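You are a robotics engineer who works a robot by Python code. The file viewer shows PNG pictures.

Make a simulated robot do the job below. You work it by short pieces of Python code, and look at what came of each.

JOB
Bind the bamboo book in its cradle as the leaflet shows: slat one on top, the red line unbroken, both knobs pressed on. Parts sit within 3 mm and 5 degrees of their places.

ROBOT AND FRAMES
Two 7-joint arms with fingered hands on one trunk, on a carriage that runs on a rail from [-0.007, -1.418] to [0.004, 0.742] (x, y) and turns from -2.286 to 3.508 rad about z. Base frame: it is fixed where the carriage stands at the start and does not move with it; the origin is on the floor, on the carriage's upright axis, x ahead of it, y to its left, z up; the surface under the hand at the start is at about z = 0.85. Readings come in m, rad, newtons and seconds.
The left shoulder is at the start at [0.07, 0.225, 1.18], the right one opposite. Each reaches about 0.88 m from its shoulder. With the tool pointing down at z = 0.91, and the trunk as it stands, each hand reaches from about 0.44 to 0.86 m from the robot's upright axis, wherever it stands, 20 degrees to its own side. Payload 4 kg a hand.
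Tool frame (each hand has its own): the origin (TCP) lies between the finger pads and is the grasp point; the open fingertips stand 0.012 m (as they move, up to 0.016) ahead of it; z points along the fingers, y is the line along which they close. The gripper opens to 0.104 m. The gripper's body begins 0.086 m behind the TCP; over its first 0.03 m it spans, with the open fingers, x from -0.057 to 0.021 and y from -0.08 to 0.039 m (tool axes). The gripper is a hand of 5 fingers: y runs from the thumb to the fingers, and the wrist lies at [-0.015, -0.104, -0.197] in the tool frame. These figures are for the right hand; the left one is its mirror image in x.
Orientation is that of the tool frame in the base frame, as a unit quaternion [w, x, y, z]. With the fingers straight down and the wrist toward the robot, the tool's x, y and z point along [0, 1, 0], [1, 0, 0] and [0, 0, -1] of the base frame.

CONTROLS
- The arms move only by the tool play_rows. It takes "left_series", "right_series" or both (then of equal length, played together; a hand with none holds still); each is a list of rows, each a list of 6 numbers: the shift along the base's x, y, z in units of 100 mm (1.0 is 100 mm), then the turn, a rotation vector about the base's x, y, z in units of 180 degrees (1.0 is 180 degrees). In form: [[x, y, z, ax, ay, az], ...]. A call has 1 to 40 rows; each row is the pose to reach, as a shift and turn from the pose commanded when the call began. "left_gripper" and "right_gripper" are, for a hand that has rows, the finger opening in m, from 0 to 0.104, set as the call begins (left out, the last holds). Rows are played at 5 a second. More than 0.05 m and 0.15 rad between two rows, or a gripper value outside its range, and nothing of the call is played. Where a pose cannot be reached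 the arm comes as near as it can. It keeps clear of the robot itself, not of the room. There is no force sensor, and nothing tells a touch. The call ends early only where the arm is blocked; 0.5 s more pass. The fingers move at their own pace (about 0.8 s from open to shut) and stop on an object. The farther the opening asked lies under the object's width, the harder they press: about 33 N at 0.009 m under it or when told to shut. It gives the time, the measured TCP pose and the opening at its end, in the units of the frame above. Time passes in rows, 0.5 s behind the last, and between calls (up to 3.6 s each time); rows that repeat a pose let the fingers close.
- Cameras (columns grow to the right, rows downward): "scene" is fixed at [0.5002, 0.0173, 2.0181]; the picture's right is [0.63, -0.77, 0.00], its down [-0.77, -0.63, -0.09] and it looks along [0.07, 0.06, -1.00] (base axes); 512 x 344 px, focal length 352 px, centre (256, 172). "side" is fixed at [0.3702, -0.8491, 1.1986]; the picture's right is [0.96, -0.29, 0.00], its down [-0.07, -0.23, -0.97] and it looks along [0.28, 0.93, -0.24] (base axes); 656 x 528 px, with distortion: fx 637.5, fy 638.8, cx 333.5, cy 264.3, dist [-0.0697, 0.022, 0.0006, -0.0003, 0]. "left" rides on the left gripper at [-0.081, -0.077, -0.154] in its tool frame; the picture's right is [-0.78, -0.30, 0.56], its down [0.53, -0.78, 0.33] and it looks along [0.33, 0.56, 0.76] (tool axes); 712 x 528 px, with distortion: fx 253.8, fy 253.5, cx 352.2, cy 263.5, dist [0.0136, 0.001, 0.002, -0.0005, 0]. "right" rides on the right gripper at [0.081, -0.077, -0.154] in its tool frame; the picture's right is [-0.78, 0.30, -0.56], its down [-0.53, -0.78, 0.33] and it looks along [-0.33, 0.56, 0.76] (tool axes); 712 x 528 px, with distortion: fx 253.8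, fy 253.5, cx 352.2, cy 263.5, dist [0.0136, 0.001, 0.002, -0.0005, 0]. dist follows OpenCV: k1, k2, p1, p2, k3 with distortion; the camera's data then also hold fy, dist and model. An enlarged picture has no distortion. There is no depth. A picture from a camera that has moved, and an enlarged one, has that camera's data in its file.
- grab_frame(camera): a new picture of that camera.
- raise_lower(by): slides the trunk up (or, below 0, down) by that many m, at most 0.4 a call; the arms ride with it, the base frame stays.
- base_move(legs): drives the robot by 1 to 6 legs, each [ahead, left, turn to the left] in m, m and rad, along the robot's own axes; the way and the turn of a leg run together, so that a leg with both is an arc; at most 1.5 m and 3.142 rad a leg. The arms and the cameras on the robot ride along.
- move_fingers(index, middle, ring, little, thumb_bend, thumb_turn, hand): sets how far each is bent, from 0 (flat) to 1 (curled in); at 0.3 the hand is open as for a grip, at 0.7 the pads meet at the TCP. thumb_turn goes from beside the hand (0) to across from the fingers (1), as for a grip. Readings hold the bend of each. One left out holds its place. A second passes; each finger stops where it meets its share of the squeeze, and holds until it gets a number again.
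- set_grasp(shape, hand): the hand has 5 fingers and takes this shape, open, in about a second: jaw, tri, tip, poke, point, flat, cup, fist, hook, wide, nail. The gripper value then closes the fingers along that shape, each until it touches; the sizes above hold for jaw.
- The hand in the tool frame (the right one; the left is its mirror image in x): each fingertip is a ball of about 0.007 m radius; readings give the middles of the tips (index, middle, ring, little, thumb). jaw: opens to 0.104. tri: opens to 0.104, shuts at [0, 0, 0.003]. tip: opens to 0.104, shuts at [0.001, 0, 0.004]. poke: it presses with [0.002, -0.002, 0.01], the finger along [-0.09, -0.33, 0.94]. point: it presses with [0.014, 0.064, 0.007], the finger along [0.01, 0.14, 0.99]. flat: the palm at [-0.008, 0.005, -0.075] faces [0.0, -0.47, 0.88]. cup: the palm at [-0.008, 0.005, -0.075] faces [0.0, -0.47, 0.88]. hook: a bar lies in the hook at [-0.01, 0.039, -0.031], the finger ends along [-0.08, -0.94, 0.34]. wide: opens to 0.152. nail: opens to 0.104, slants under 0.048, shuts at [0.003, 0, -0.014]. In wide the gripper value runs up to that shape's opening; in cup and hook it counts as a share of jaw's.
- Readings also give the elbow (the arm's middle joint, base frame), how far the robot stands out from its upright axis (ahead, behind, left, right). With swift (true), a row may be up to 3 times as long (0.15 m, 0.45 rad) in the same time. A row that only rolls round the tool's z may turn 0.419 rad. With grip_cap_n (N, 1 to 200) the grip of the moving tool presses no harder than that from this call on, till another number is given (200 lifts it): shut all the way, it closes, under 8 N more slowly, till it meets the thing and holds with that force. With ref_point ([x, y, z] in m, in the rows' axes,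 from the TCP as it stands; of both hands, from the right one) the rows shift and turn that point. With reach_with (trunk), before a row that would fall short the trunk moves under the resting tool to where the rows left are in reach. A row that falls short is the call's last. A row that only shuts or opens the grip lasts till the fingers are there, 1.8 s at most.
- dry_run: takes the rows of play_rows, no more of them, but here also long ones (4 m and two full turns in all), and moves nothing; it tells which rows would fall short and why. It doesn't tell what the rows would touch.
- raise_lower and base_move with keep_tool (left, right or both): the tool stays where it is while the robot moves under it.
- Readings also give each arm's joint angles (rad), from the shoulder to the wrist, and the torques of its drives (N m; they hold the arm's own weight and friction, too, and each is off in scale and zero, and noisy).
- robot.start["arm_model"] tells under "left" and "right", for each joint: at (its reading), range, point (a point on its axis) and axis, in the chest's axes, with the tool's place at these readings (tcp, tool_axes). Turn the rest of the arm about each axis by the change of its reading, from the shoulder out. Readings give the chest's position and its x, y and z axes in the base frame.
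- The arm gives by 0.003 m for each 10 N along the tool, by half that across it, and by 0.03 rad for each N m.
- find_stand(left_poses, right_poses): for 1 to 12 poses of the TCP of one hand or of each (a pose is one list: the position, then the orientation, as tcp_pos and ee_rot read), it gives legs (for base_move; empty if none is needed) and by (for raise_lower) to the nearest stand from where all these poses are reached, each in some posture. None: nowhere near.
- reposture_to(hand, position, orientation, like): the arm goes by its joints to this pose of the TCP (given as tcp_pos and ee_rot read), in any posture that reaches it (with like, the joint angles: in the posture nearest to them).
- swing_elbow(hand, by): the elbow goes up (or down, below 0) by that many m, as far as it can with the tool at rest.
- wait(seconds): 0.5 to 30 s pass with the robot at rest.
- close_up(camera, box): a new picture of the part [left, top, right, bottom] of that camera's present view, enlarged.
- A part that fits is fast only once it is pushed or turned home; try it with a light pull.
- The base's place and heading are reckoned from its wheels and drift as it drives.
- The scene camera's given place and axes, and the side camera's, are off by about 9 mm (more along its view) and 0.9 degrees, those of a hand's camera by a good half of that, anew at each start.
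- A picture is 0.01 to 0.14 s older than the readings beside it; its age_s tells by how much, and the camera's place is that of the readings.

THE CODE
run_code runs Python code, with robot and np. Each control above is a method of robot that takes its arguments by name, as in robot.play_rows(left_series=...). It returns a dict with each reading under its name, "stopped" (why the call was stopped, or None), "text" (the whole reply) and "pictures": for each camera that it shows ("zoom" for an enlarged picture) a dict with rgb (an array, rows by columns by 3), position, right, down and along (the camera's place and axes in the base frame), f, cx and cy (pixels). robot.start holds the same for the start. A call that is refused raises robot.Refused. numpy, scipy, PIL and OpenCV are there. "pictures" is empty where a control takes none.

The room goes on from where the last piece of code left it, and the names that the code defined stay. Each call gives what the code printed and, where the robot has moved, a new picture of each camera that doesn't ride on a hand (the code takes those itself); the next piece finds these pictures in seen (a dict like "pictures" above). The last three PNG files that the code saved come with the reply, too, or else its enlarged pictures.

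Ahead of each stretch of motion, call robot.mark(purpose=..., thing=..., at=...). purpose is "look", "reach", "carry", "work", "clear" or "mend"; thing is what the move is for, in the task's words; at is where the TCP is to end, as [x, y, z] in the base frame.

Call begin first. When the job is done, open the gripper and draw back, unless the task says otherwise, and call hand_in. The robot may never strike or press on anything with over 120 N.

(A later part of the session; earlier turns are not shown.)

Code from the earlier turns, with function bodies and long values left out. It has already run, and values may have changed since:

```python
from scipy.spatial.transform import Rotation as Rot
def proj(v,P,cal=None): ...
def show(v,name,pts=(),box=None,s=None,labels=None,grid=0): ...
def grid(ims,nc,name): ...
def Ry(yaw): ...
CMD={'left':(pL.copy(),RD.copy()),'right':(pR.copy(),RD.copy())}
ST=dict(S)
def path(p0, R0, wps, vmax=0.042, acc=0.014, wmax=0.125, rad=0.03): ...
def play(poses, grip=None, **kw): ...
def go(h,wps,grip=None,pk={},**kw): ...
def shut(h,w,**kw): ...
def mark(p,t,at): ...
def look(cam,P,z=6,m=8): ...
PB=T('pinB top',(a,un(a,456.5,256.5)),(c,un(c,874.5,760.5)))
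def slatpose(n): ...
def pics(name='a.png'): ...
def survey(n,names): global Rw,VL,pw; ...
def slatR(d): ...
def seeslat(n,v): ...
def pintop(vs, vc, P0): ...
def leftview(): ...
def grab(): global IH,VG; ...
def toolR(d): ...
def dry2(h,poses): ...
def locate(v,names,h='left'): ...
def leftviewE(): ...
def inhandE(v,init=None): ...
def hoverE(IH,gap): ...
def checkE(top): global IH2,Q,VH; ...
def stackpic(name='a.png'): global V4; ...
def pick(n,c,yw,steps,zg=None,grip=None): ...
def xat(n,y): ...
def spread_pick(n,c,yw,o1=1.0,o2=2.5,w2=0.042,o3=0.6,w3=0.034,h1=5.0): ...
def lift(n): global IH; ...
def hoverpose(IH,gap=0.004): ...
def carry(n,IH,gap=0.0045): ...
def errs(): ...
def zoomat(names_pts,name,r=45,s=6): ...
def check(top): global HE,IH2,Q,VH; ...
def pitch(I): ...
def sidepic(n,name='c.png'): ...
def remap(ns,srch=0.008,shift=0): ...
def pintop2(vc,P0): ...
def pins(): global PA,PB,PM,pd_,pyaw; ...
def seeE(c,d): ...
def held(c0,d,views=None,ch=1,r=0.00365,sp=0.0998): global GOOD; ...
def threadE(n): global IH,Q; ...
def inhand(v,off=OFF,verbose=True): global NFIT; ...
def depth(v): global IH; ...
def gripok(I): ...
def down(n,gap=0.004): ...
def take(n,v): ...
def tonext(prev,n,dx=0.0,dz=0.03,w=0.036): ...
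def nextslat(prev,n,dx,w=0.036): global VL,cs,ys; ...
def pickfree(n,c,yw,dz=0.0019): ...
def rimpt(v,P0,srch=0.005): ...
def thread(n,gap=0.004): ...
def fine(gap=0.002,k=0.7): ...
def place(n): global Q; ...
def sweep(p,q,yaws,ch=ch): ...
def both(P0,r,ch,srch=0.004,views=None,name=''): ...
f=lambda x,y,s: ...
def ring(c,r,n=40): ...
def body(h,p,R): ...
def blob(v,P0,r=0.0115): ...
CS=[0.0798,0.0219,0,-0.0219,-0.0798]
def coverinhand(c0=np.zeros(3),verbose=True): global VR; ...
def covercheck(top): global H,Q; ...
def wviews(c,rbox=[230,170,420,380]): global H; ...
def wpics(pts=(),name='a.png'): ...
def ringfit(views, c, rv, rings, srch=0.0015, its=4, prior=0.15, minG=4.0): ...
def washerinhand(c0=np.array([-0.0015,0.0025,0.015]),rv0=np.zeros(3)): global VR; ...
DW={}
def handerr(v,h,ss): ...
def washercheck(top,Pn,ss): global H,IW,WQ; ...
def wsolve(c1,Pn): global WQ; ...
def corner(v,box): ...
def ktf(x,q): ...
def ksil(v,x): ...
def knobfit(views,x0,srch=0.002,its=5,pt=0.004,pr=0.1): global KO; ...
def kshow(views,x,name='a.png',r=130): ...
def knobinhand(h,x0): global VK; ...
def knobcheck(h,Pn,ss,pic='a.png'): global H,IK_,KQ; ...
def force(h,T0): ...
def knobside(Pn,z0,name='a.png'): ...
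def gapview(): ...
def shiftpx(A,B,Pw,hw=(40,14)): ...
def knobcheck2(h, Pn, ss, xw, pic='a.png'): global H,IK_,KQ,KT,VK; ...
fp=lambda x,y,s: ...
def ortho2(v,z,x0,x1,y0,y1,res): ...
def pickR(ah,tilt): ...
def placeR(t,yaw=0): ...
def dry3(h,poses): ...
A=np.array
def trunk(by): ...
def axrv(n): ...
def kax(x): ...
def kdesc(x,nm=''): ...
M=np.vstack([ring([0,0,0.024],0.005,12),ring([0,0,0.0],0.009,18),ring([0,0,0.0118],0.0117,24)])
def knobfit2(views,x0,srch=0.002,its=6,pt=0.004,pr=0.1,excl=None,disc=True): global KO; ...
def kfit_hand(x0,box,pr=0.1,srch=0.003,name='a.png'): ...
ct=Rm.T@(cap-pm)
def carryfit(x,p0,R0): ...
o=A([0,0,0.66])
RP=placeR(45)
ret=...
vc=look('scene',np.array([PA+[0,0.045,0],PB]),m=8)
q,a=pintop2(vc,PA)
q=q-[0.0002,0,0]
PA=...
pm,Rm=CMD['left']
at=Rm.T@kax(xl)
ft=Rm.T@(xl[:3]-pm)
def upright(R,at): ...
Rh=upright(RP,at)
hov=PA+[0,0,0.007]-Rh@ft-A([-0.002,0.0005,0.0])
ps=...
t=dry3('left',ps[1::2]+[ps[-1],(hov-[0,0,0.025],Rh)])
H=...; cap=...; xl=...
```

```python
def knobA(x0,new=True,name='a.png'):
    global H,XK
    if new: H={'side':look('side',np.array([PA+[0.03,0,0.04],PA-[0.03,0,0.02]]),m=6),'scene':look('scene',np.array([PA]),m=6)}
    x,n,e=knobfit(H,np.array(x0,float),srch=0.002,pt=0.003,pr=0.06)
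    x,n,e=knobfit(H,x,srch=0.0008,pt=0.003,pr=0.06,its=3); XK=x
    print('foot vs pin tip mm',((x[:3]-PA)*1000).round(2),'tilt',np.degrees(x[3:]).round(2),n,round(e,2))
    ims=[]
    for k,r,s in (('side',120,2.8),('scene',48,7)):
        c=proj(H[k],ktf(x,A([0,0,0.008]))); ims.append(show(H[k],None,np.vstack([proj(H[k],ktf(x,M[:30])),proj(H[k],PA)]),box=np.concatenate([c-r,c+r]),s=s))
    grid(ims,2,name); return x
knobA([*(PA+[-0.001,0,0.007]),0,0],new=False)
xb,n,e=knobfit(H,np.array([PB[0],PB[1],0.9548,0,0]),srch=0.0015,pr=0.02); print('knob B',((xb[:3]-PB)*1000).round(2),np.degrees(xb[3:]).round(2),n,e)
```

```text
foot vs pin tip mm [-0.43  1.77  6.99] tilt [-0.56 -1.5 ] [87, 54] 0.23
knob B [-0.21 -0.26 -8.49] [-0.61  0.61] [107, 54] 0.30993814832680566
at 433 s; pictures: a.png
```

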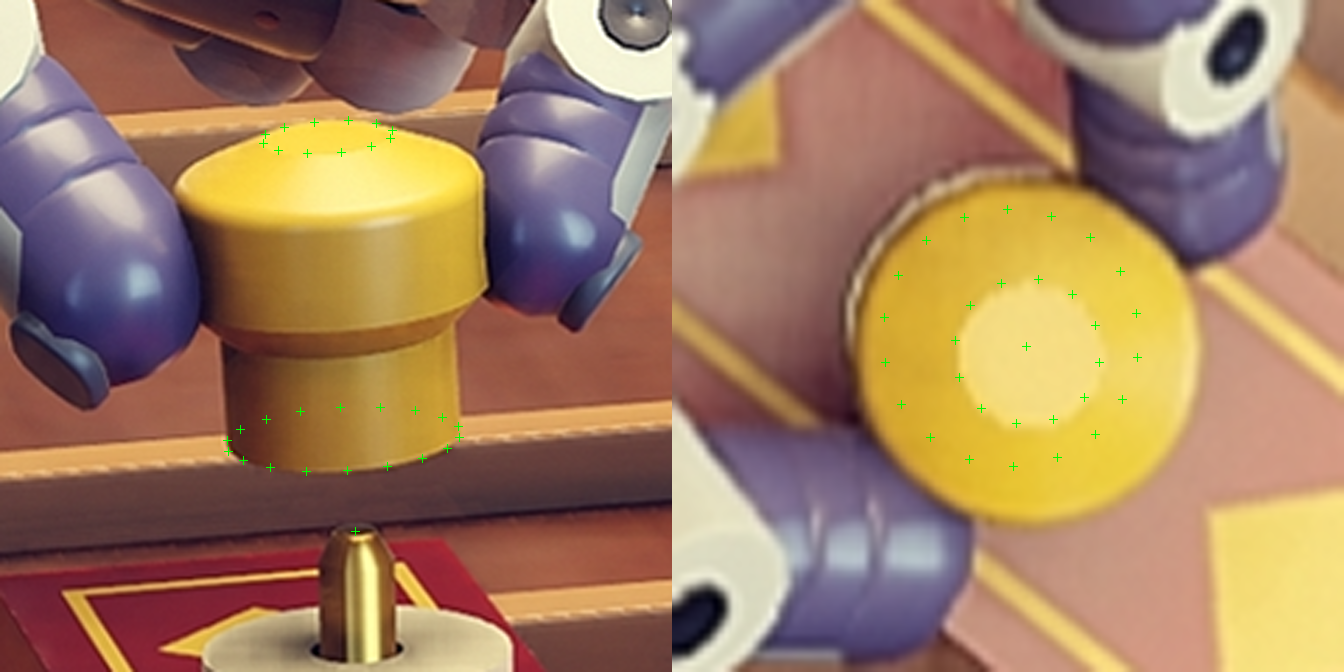

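```python
p0,R0=CMD['left']; foot=p0+R0@ft; D=Rot.from_rotvec([0,np.radians(1.5),0]).as_matrix()
p1=foot+A([0.0004,-0.0013,-0.005])+D@(p0-foot)
go('left',[(p1,D@R0,0.0025)]); print(ST['left_fingertips'])
knobA([*(PA+[0,0,0.002]),0,0]); TQ0=np.array(ST['left_joint torques']); print(TQ0)
```

```text
left tcp [ 0.5275 -0.0631  0.983 ] err mm [-1.2 -1.2 -0.6] deg [ 0.08 -0.23  0.19] w 0.021 elbow [0.2013, 0.3133, 1.0477] q [ 0.37  0.31 -0.79  1.79  0.36 -0.83  1.14] t 433.9
[[-0.0004, 0.0168, 0.0038], [0.0086, -0.0025, -0.0586], [0.0254, -0.0043, -0.0646], [0.0372, -0.0046, -0.07], [-0.0003, -0.0173, 0.0031]]
foot vs pin tip mm [0.41 0.15 2.51] tilt [-0.66 -0.44] [97, 53] 0.19
[ 9.51 -0.05  4.75  9.08 -0.48  0.83 -0.25]
at 434 s; pictures: scene, side, a.png
```

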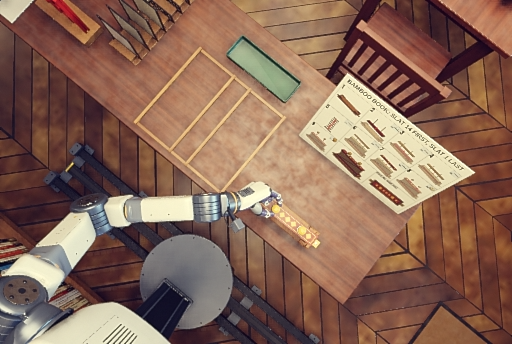

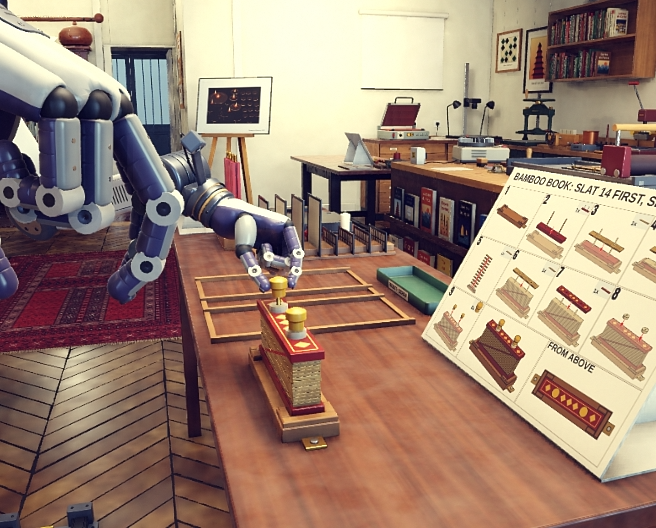

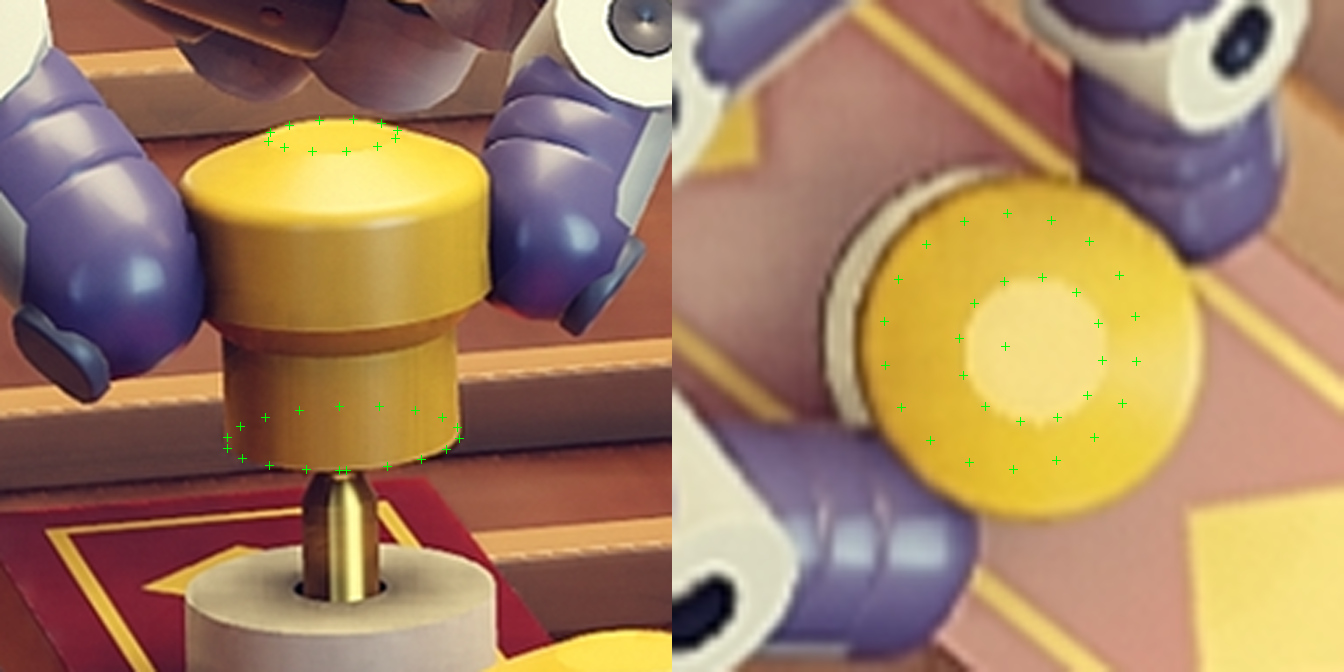

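```python
p0,R0=CMD['left']; mark('work','press the second knob onto the far pin',[PA[0],PA[1],0.973])
go('left',[(p0+[-0.0002,0,-0.002],R0,0.0015,0.0005),(p0+[-0.0002,0,-0.0075],R0,0.002)]); print(ST['left_fingertips'])
knobA([*(PA+[0,0,-0.005]),0,0]); force('left',TQ0)
```

```text
left tcp [ 0.5286 -0.0634  0.9758] err mm [ 0.1 -1.5 -0.3] deg [ 0.18 -0.13  0.23] w 0.021 elbow [0.2026, 0.3159, 1.0442] q [ 0.36  0.31 -0.79  1.77  0.35 -0.81  1.14] t 435.2
[[-0.0004, 0.0168, 0.0038], [0.0086, -0.0025, -0.0586], [0.0254, -0.0043, -0.0646], [0.0372, -0.0046, -0.07], [-0.0003, -0.0173, 0.0031]]
foot vs pin tip mm [ 0.4   0.09 -5.53] tilt [-0.92  0.11] [80, 53] 0.22
force by the hand N [0.3 0.1 0.1] dT [ 0.26  0.    0.17 -0.01 -0.04  0.02 -0.01]
at 435 s; pictures: scene, side, a.png
```

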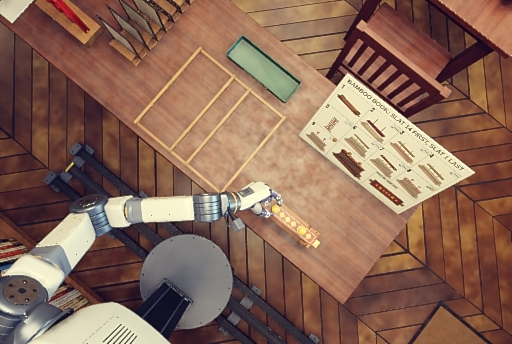

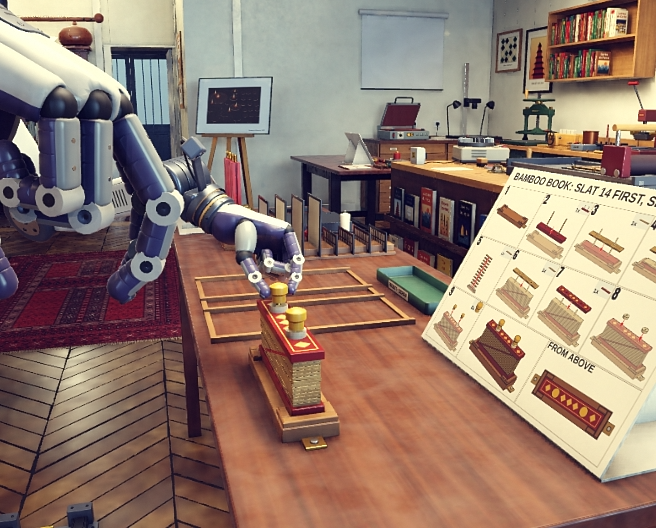

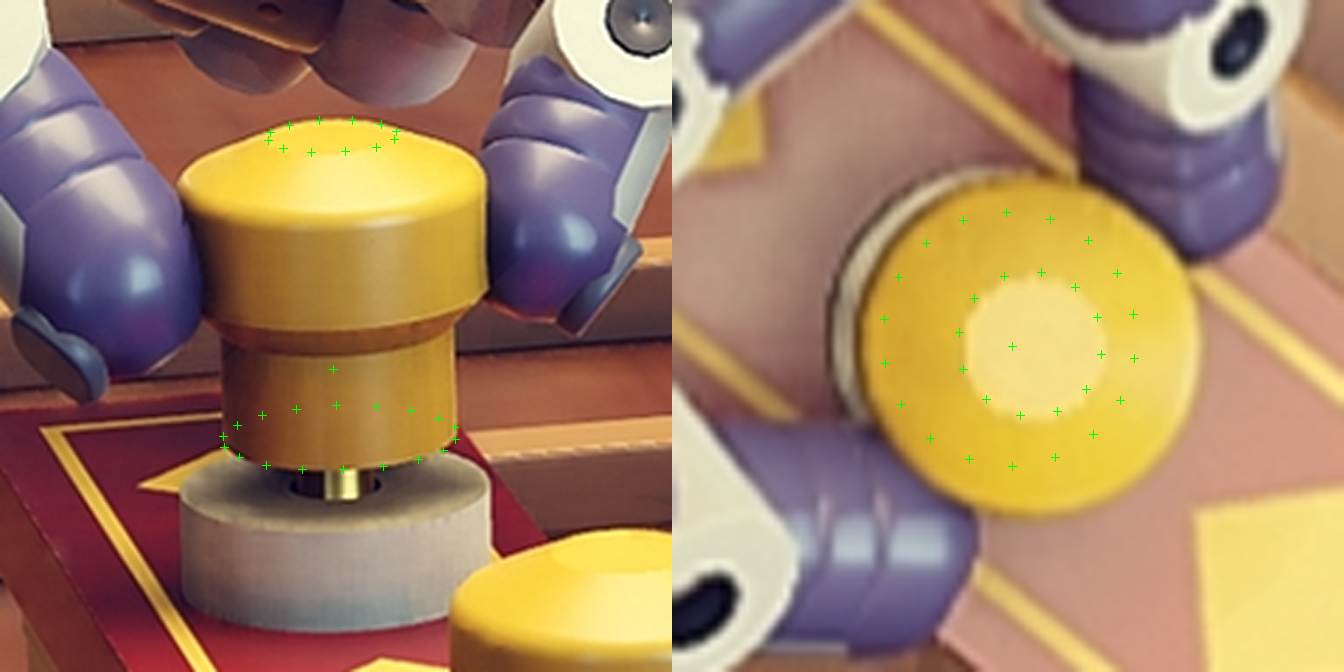

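```python
p0,R0=CMD['left']; pz0=p0.copy()
ps=[CMD['left']]*2+path(p0,R0,[(p0+[0,0,-0.0095],R0,0.002)])
play({'left':ps},{'left':0.0},grip_cap_n=20); print(ST['left_fingertips'])
knobA([*(PA+[0,0,-0.008]),0,0]); force('left',TQ0)
```

```text
left tcp [ 0.5279 -0.0632  0.9709] err mm [-0.6 -1.3  4.3] deg [-0.03 -0.49  0.2 ] w 0.0186 elbow [0.1972, 0.3149, 1.0428] q [ 0.36  0.31 -0.79  1.76  0.35 -0.78  1.13] t 436.7
[[-0.0007, 0.0162, 0.0034], [0.0086, -0.0025, -0.0586], [0.0254, -0.0043, -0.0646], [0.0372, -0.0046, -0.07], [-0.0019, -0.0153, 0.0027]]
foot vs pin tip mm [ 0.27 -0.52 -8.74] tilt [-0.9   0.73] [83, 53] 0.17
force by the hand N [-0.1 -2.8 -6.8] dT [-2.94  1.38 -2.69 -2.71  0.24 -0.86 -0.25]
at 437 s; pictures: scene, side, a.png
```

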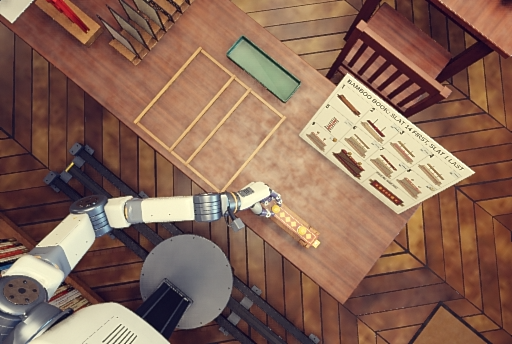

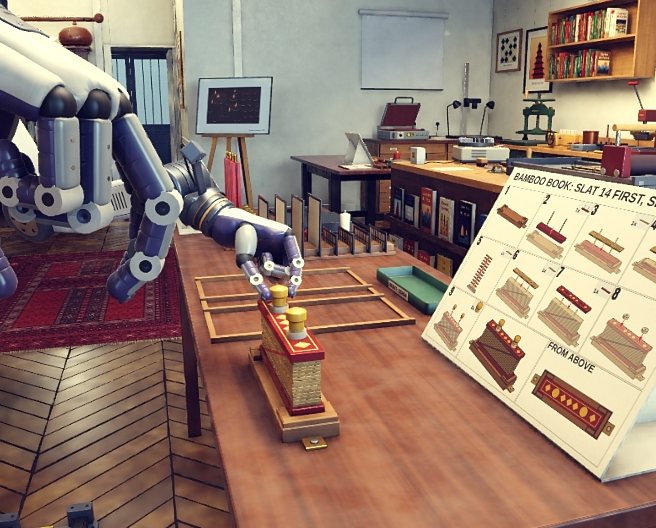

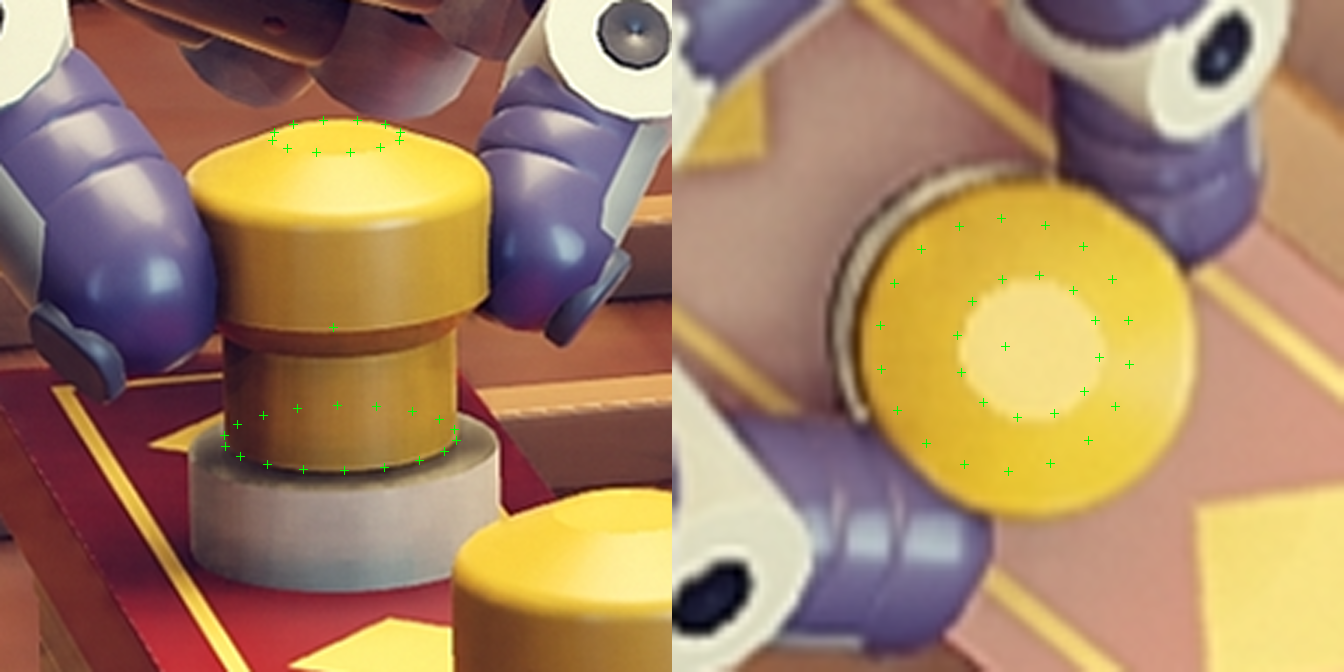

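```python
p0,R0=CMD['left']
go('left',[(p0+[0,0.0012,-0.0065],R0,0.002)]); print(ST['left_fingertips'])
knobA([*(PA+[0,0,-0.0085]),0,0]); force('left',TQ0)
def bookview(): return look('side',np.array([PA+[-0.035,0.05,-0.11],PA+[0,0,0.03],PB+[0.03,-0.06,-0.10]]),m=4)
G0=bookview()
```

```text
left tcp [ 0.5283 -0.0607  0.9684] err mm [-0.2  0.   8.3] deg [-0.64 -0.6   0.14] w 0.019 elbow [0.199, 0.3182, 1.0455] q [ 0.35  0.31 -0.79  1.75  0.36 -0.76  1.13] t 438.0
[[-0.0007, 0.0162, 0.0034], [0.0086, -0.0025, -0.0586], [0.0254, -0.0043, -0.0646], [0.0372, -0.0046, -0.07], [-0.0029, -0.015, 0.0034]]
foot vs pin tip mm [ 0.19 -0.47 -8.79] tilt [-0.96  0.93] [85, 53] 0.18
force by the hand N [  3.3  -5.9 -18. ] dT [-6.08  3.83 -5.42 -7.59 -0.07 -2.36 -0.61]
at 438 s; pictures: scene, side, a.png
```

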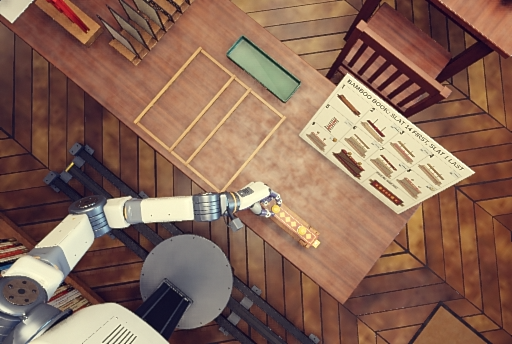

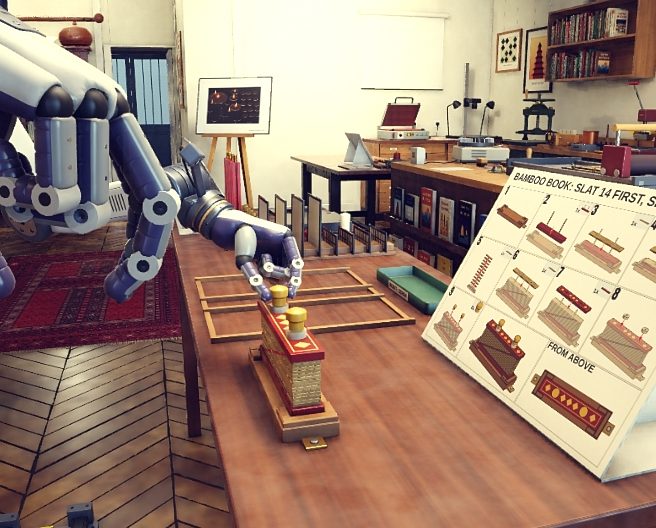

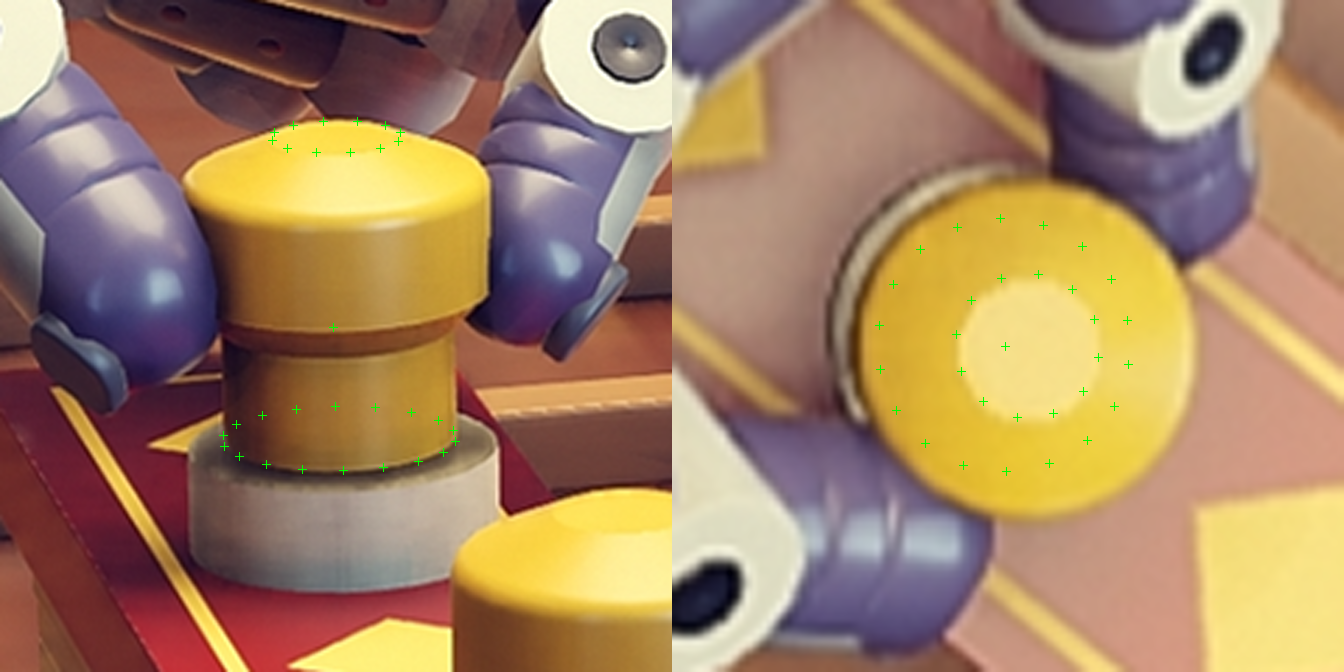

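```python
p0,R0=CMD['left']; mark('work','try the second knob with a light pull',[PA[0],PA[1],0.976])
go('left',[(pz0+[0,0.0006,-0.0008],R0,0.003)]); print(ST['left_fingertips'])
knobA([*(PA+[0,0,-0.007]),0,0]); force('left',TQ0); G1=bookview()
for nm,Pw in (('knob A',PA+[0,-0.011,0.003]),('washer A',PA+[-0.006,-0.010,-0.014]),('cover far corner',PA+[-0.019,0.05,-0.018]),('board far corner',PA+[-0.019,0.045,-0.084]),('knob B',PB+[0,-0.011,0.003]),('board near end',PB+[0,-0.054,-0.084])): print(nm,'up, right mm',shiftpx(G0,G1,Pw,(22,12)))
grid([show(G0,None,s=0.9),show(G1,None,s=0.9)],2,'b.png')
```

```text
left tcp [ 0.5281 -0.0618  0.9726] err mm [-0.4 -0.5 -2.7] deg [0.08 0.28 0.15] w 0.019 elbow [0.197, 0.3156, 1.0454] q [ 0.36  0.31 -0.79  1.77  0.36 -0.81  1.13] t 439.5
[[0.0003, 0.0158, 0.004], [0.0086, -0.0025, -0.0586], [0.0254, -0.0043, -0.0646], [0.0372, -0.0046, -0.07], [-0.0003, -0.0147, 0.0023]]
foot vs pin tip mm [-0.06  0.11 -8.19] tilt [-0.93 -0.05] [85, 53] 0.15
force by the hand N [-1.4  4.1  5.8] dT [ 2.16  0.07  2.09  1.98 -0.17  0.5   0.09]
knob A up, right mm (np.float64(0.7), np.float64(-0.91), 0.99)
washer A up, right mm (np.float64(0.2), np.float64(-0.68), 0.99)
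cover far corner up, right mm (np.float64(0.04), np.float64(-0.49), 0.96)
board far corner up, right mm (np.float64(-0.03), np.float64(0.25), 0.98)
knob B up, right mm (np.float64(0.22), np.float64(-1.61), 0.99)
board near end up, right mm (np.float64(0.62), np.float64(1.0), 0.98)
at 440 s; pictures: scene, side, a.png, b.png
```

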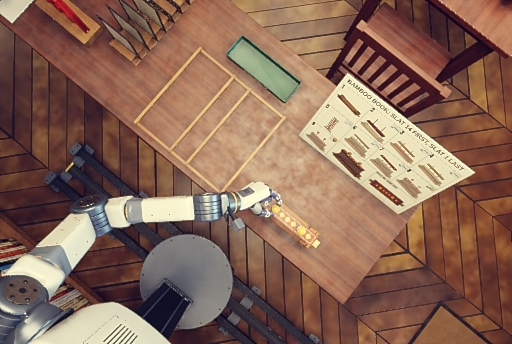

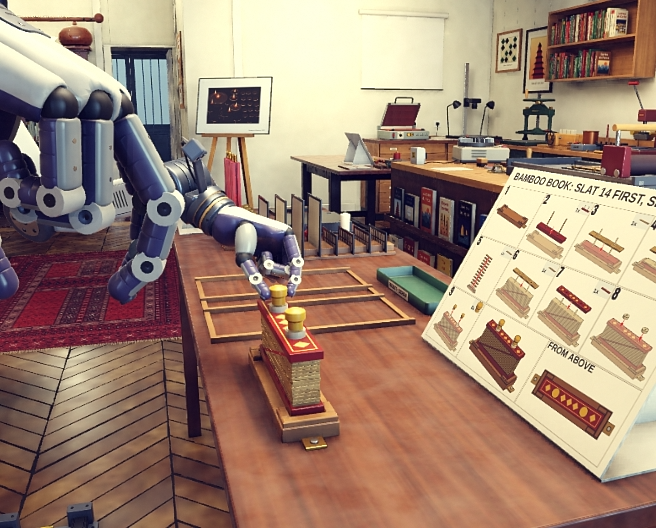

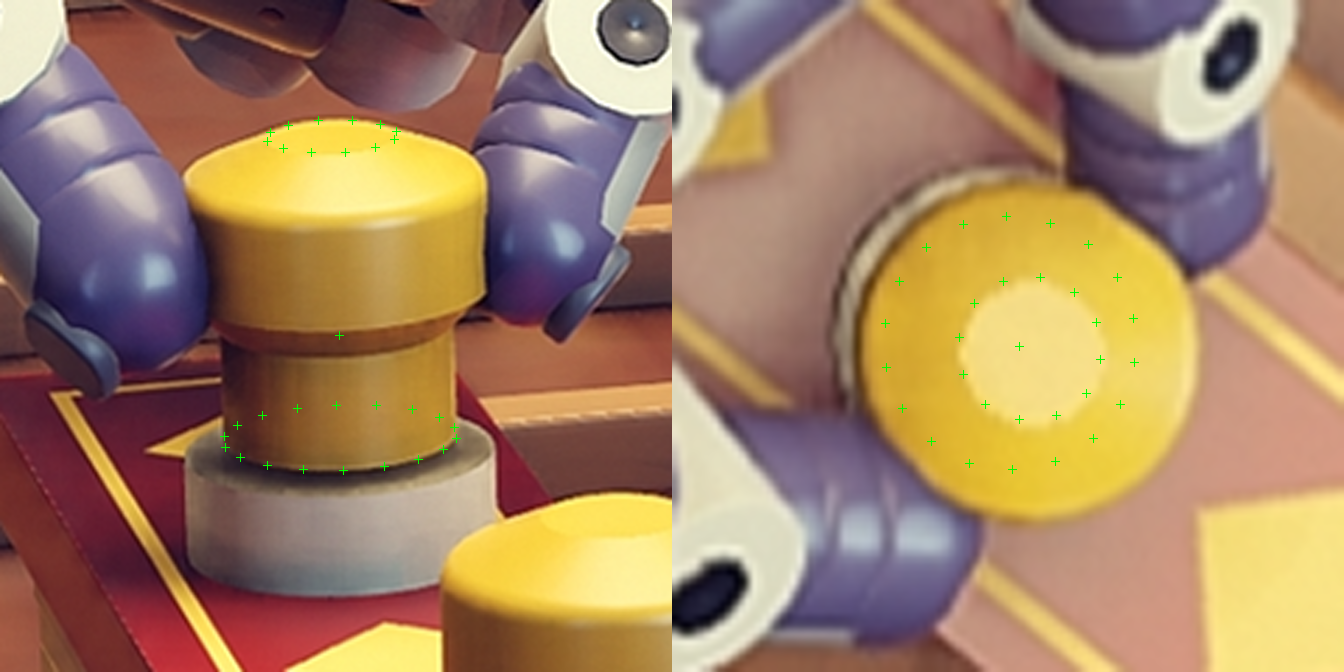

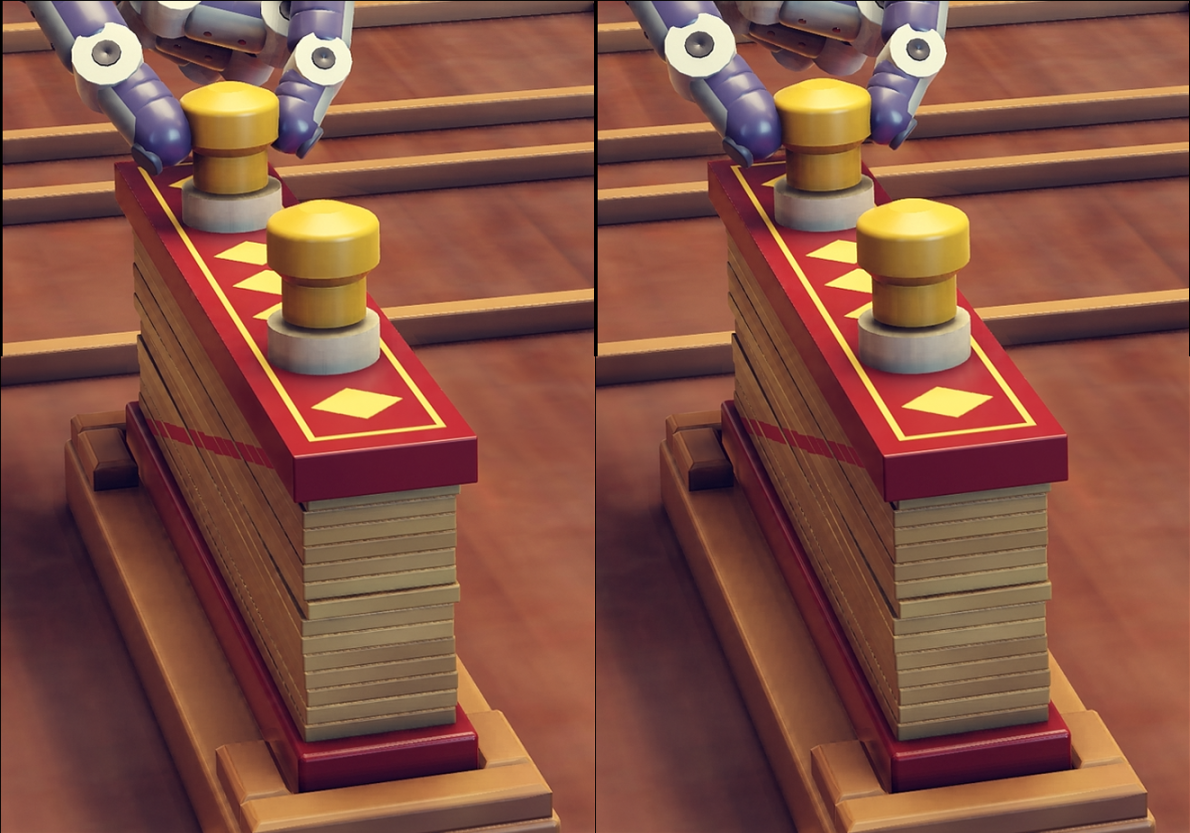

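```python
p0,R0=CMD['left']
go('left',[(p0+[0.0003,-0.0008,0.002],R0,0.002)])
knobA([*(PA+[0,0,-0.007]),0,0]); force('left',TQ0); G2=bookview()
for nm,Pw in (('knob A',PA+[0,-0.011,0.003]),('washer A',PA+[-0.006,-0.010,-0.014]),('cover far corner',PA+[-0.019,0.05,-0.018]),('board far corner',PA+[-0.019,0.045,-0.084]),('knob B',PB+[0,-0.011,0.003]),('board near end',PB+[0,-0.054,-0.084])): print(nm,'up, right mm',shiftpx(G0,G2,Pw,(22,12)))
grid([show(G0,None,s=0.9),show(G2,None,s=0.9)],2,'b.png')
```

```text
left tcp [ 0.5277 -0.0633  0.9755] err mm [-1.1 -1.2 -1.8] deg [0.15 0.2  0.18] w 0.0189 elbow [0.204, 0.3137, 1.0506] q [ 0.37  0.31 -0.8   1.77  0.36 -0.81  1.16] t 440.1
foot vs pin tip mm [ 0.26 -0.84 -6.8 ] tilt [-0.6   0.36] [85, 53] 0.18
force by the hand N [0.9 3.1 5.9] dT [ 3.74 -0.39  2.95  1.57 -0.23  0.68  0.18]
knob A up, right mm (np.float64(1.81), np.float64(0.0), 0.99)
washer A up, right mm (np.float64(1.34), np.float64(0.0), 0.99)
cover far corner up, right mm (np.float64(0.12), np.float64(0.0), 0.89)
board far corner up, right mm (np.float64(0.1), np.float64(0.99), 0.91)
knob B up, right mm (np.float64(0.39), np.float64(-0.4), 0.99)
board near end up, right mm (np.float64(0.19), np.float64(-1.2), 0.99)
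at 440 s; pictures: scene, side, a.png, b.png
```

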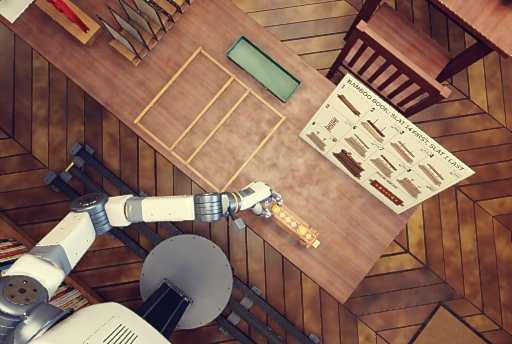

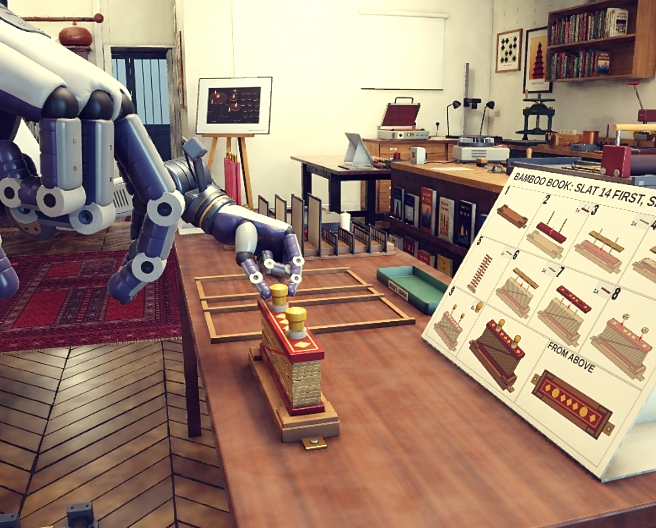

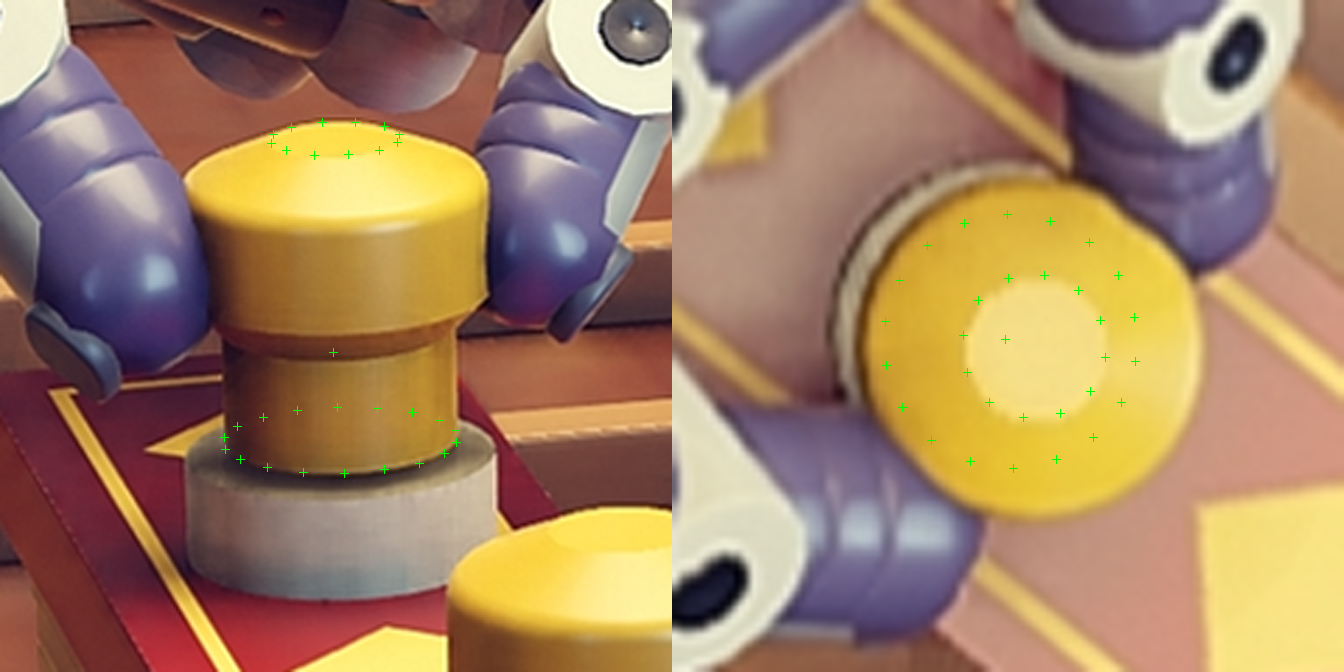

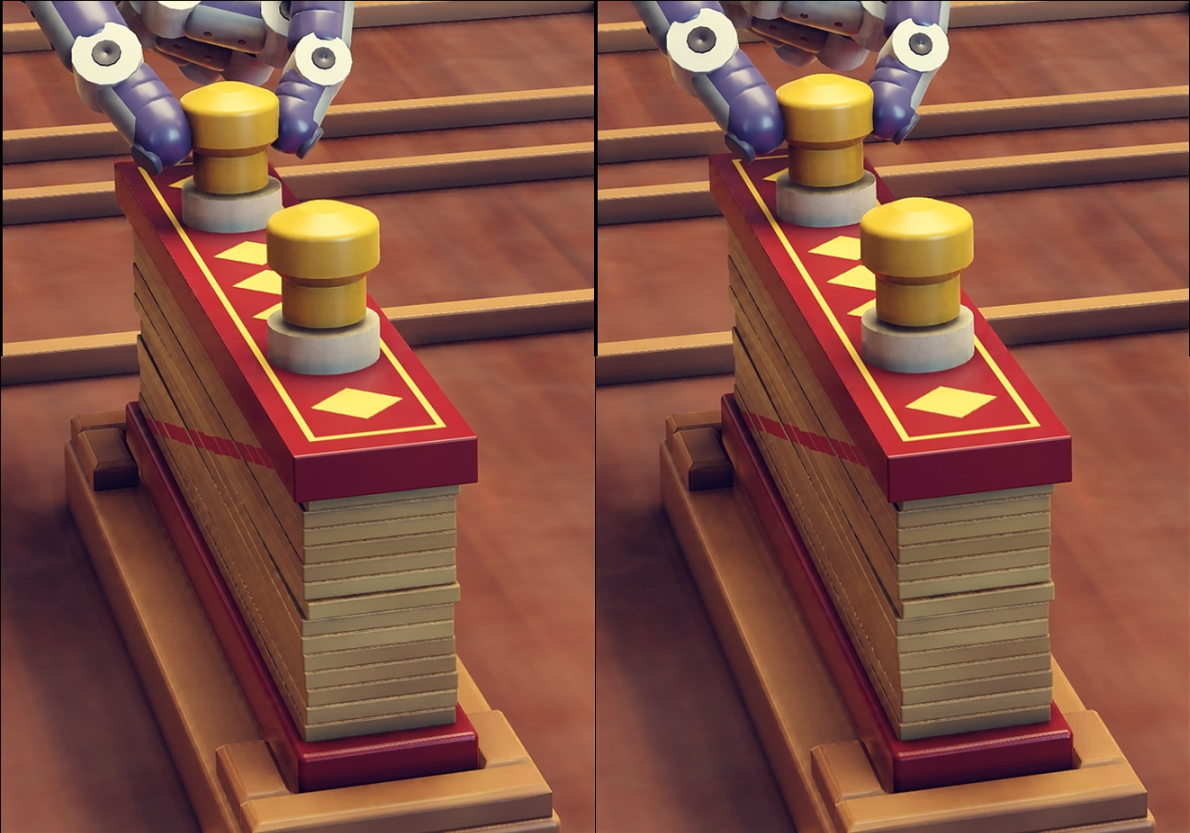

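```python
p,R=CMD['left']
tgt=pz0+A([0,0.0002,-0.005])
mark('work','set the book back down in its cradle',tgt)
poses=[(p+(tgt-p)*k,R) for k in (0.35,0.7,1.0)]
play({'left':poses})
force('left',TQ0)
print(knobA([*(PA+[0,0,-0.0085]),0,0]))
G=bookview()
print(DW if 'DW' in globals() else None)
for Pw in (PA+[0,0,-0.012],PB+[0,0,-0.012]):
    try: print(shiftpx(G0,G,np.array(Pw)))
    except Exception as e: print('err',e)
grid([show(G0,None,s=650/G0.img.shape[1]),show(G,None,s=650/G.img.shape[1])],2,'a.png')
```

```text
left tcp [ 0.5285 -0.0631  0.9717] err mm [-0.  -1.4  0.6] deg [-0.03  0.17  0.1 ] w 0.019 elbow [0.2017, 0.3188, 1.0483] q [ 0.37  0.32 -0.8   1.76  0.36 -0.79  1.15] t 441.0
force by the hand N [-0.6  2.6  0.6] dT [ 0.59  1.61  0.72 -0.57 -0.06 -0.17 -0.12]
foot vs pin tip mm [ 0.73  0.14 -8.38] tilt [-0.86  0.35] [84, 53] 0.19
[ 0.5287 -0.0633  0.9549 -0.0151  0.0062]
{0.0798: array([ 0.5275, -0.0335,  0.947 ]), 0.0219: array([ 0.5275, -0.0913,  0.947 ]), 0: array([ 0.5275, -0.1132,  0.947 ]), -0.0219: array([ 0.5275, -0.135 ,  0.947 ]), -0.0798: array([ 0.5274, -0.1927,  0.947 ])}
(np.float64(0.51), np.float64(0.0), 0.98)
(np.float64(0.23), np.float64(-0.21), 0.99)
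at 441 s; pictures: scene, side, a.png
```

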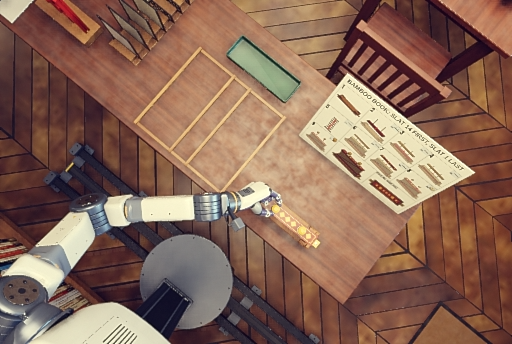

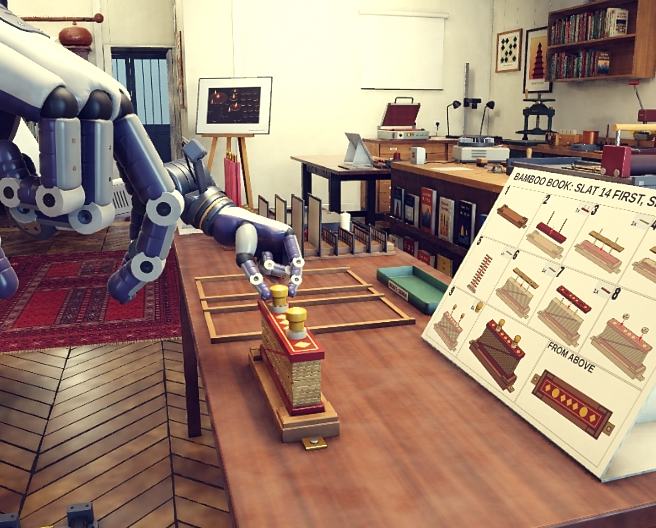

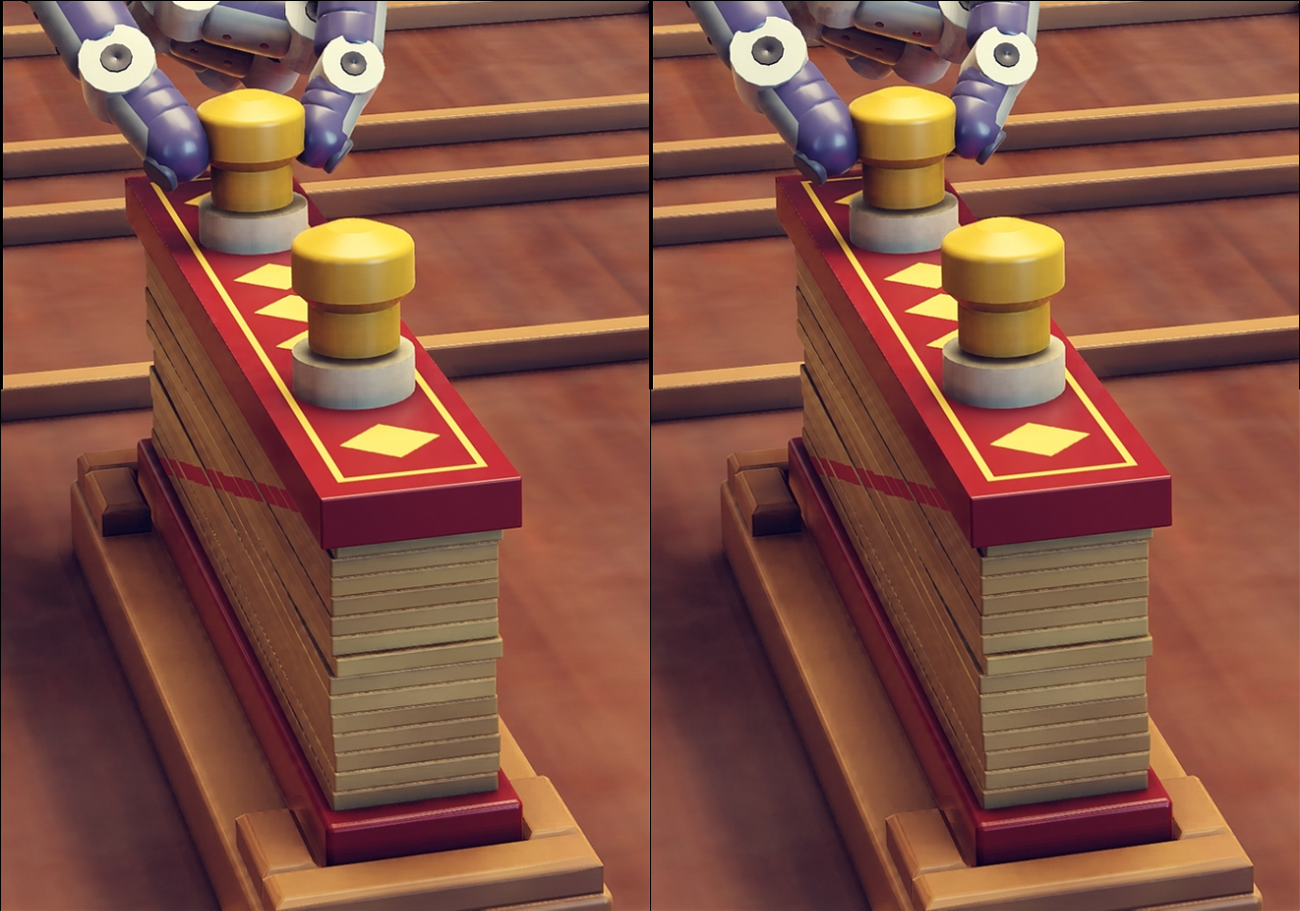

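```python
p,R=CMD['left']
end=A([0.47,0.20,1.08])
wps=[(p+A([0,0.03,0.04]),R,0.02,0.025),(end,R,0.042)]
ps=[(p,R)]*2+path(p,R,wps)
print(len(ps),dry3('left',ps))
```

```text
13 every row is in reach
at 441 s; pictures: scene, side
```

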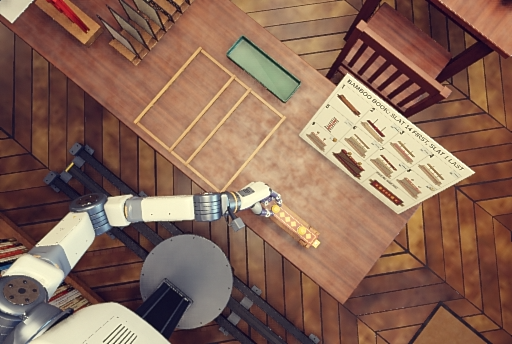

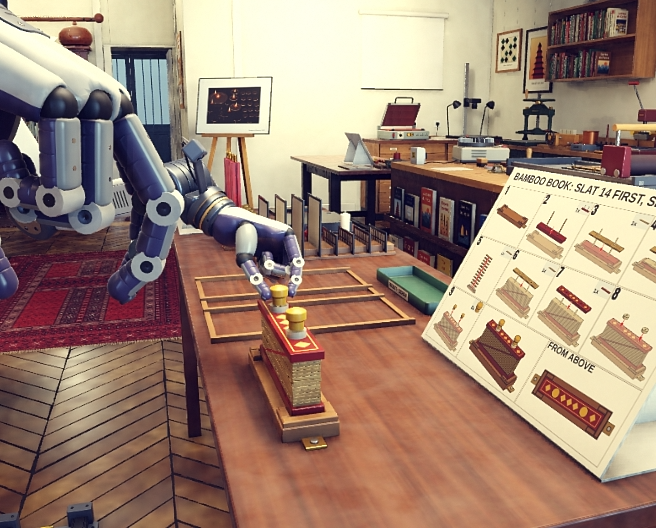

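```python
mark('clear','let go of the second knob and draw back',end)
play({'left':ps},{'left':0.05})
print(knobA([*(PA+[0,0,-0.0085]),0,0]))
G2=bookview()
for Pw in (PA+[0,0,-0.012],PB+[0,0,-0.012]):
    print(shiftpx(G0,G2,np.array(Pw)))
stackpic('b.png')
r=robot.grab_frame(camera='left')
from PIL import Image
Image.fromarray(r['pictures']['left']['rgb']).save('c.png')
```

```text
left tcp [0.4698 0.2003 1.0798] err mm [-0.2  0.3 -0.2] deg [-0.1   0.1   0.13] w 0.05 elbow [0.1082, 0.5434, 1.2268] q [ 0.14  1.23 -0.46  2.16  1.16 -0.52  0.94] t 444.9
foot vs pin tip mm [ 0.96  0.67 -8.52] tilt [-0.3   0.45] [118, 74] 0.42
[ 0.5289 -0.0628  0.9547 -0.0052  0.0078]
(np.float64(0.61), np.float64(0.69), 0.96)
(np.float64(0.22), np.float64(0.0), 0.99)
at 445 s; pictures: scene, side, a.png, b.png, c.png
```

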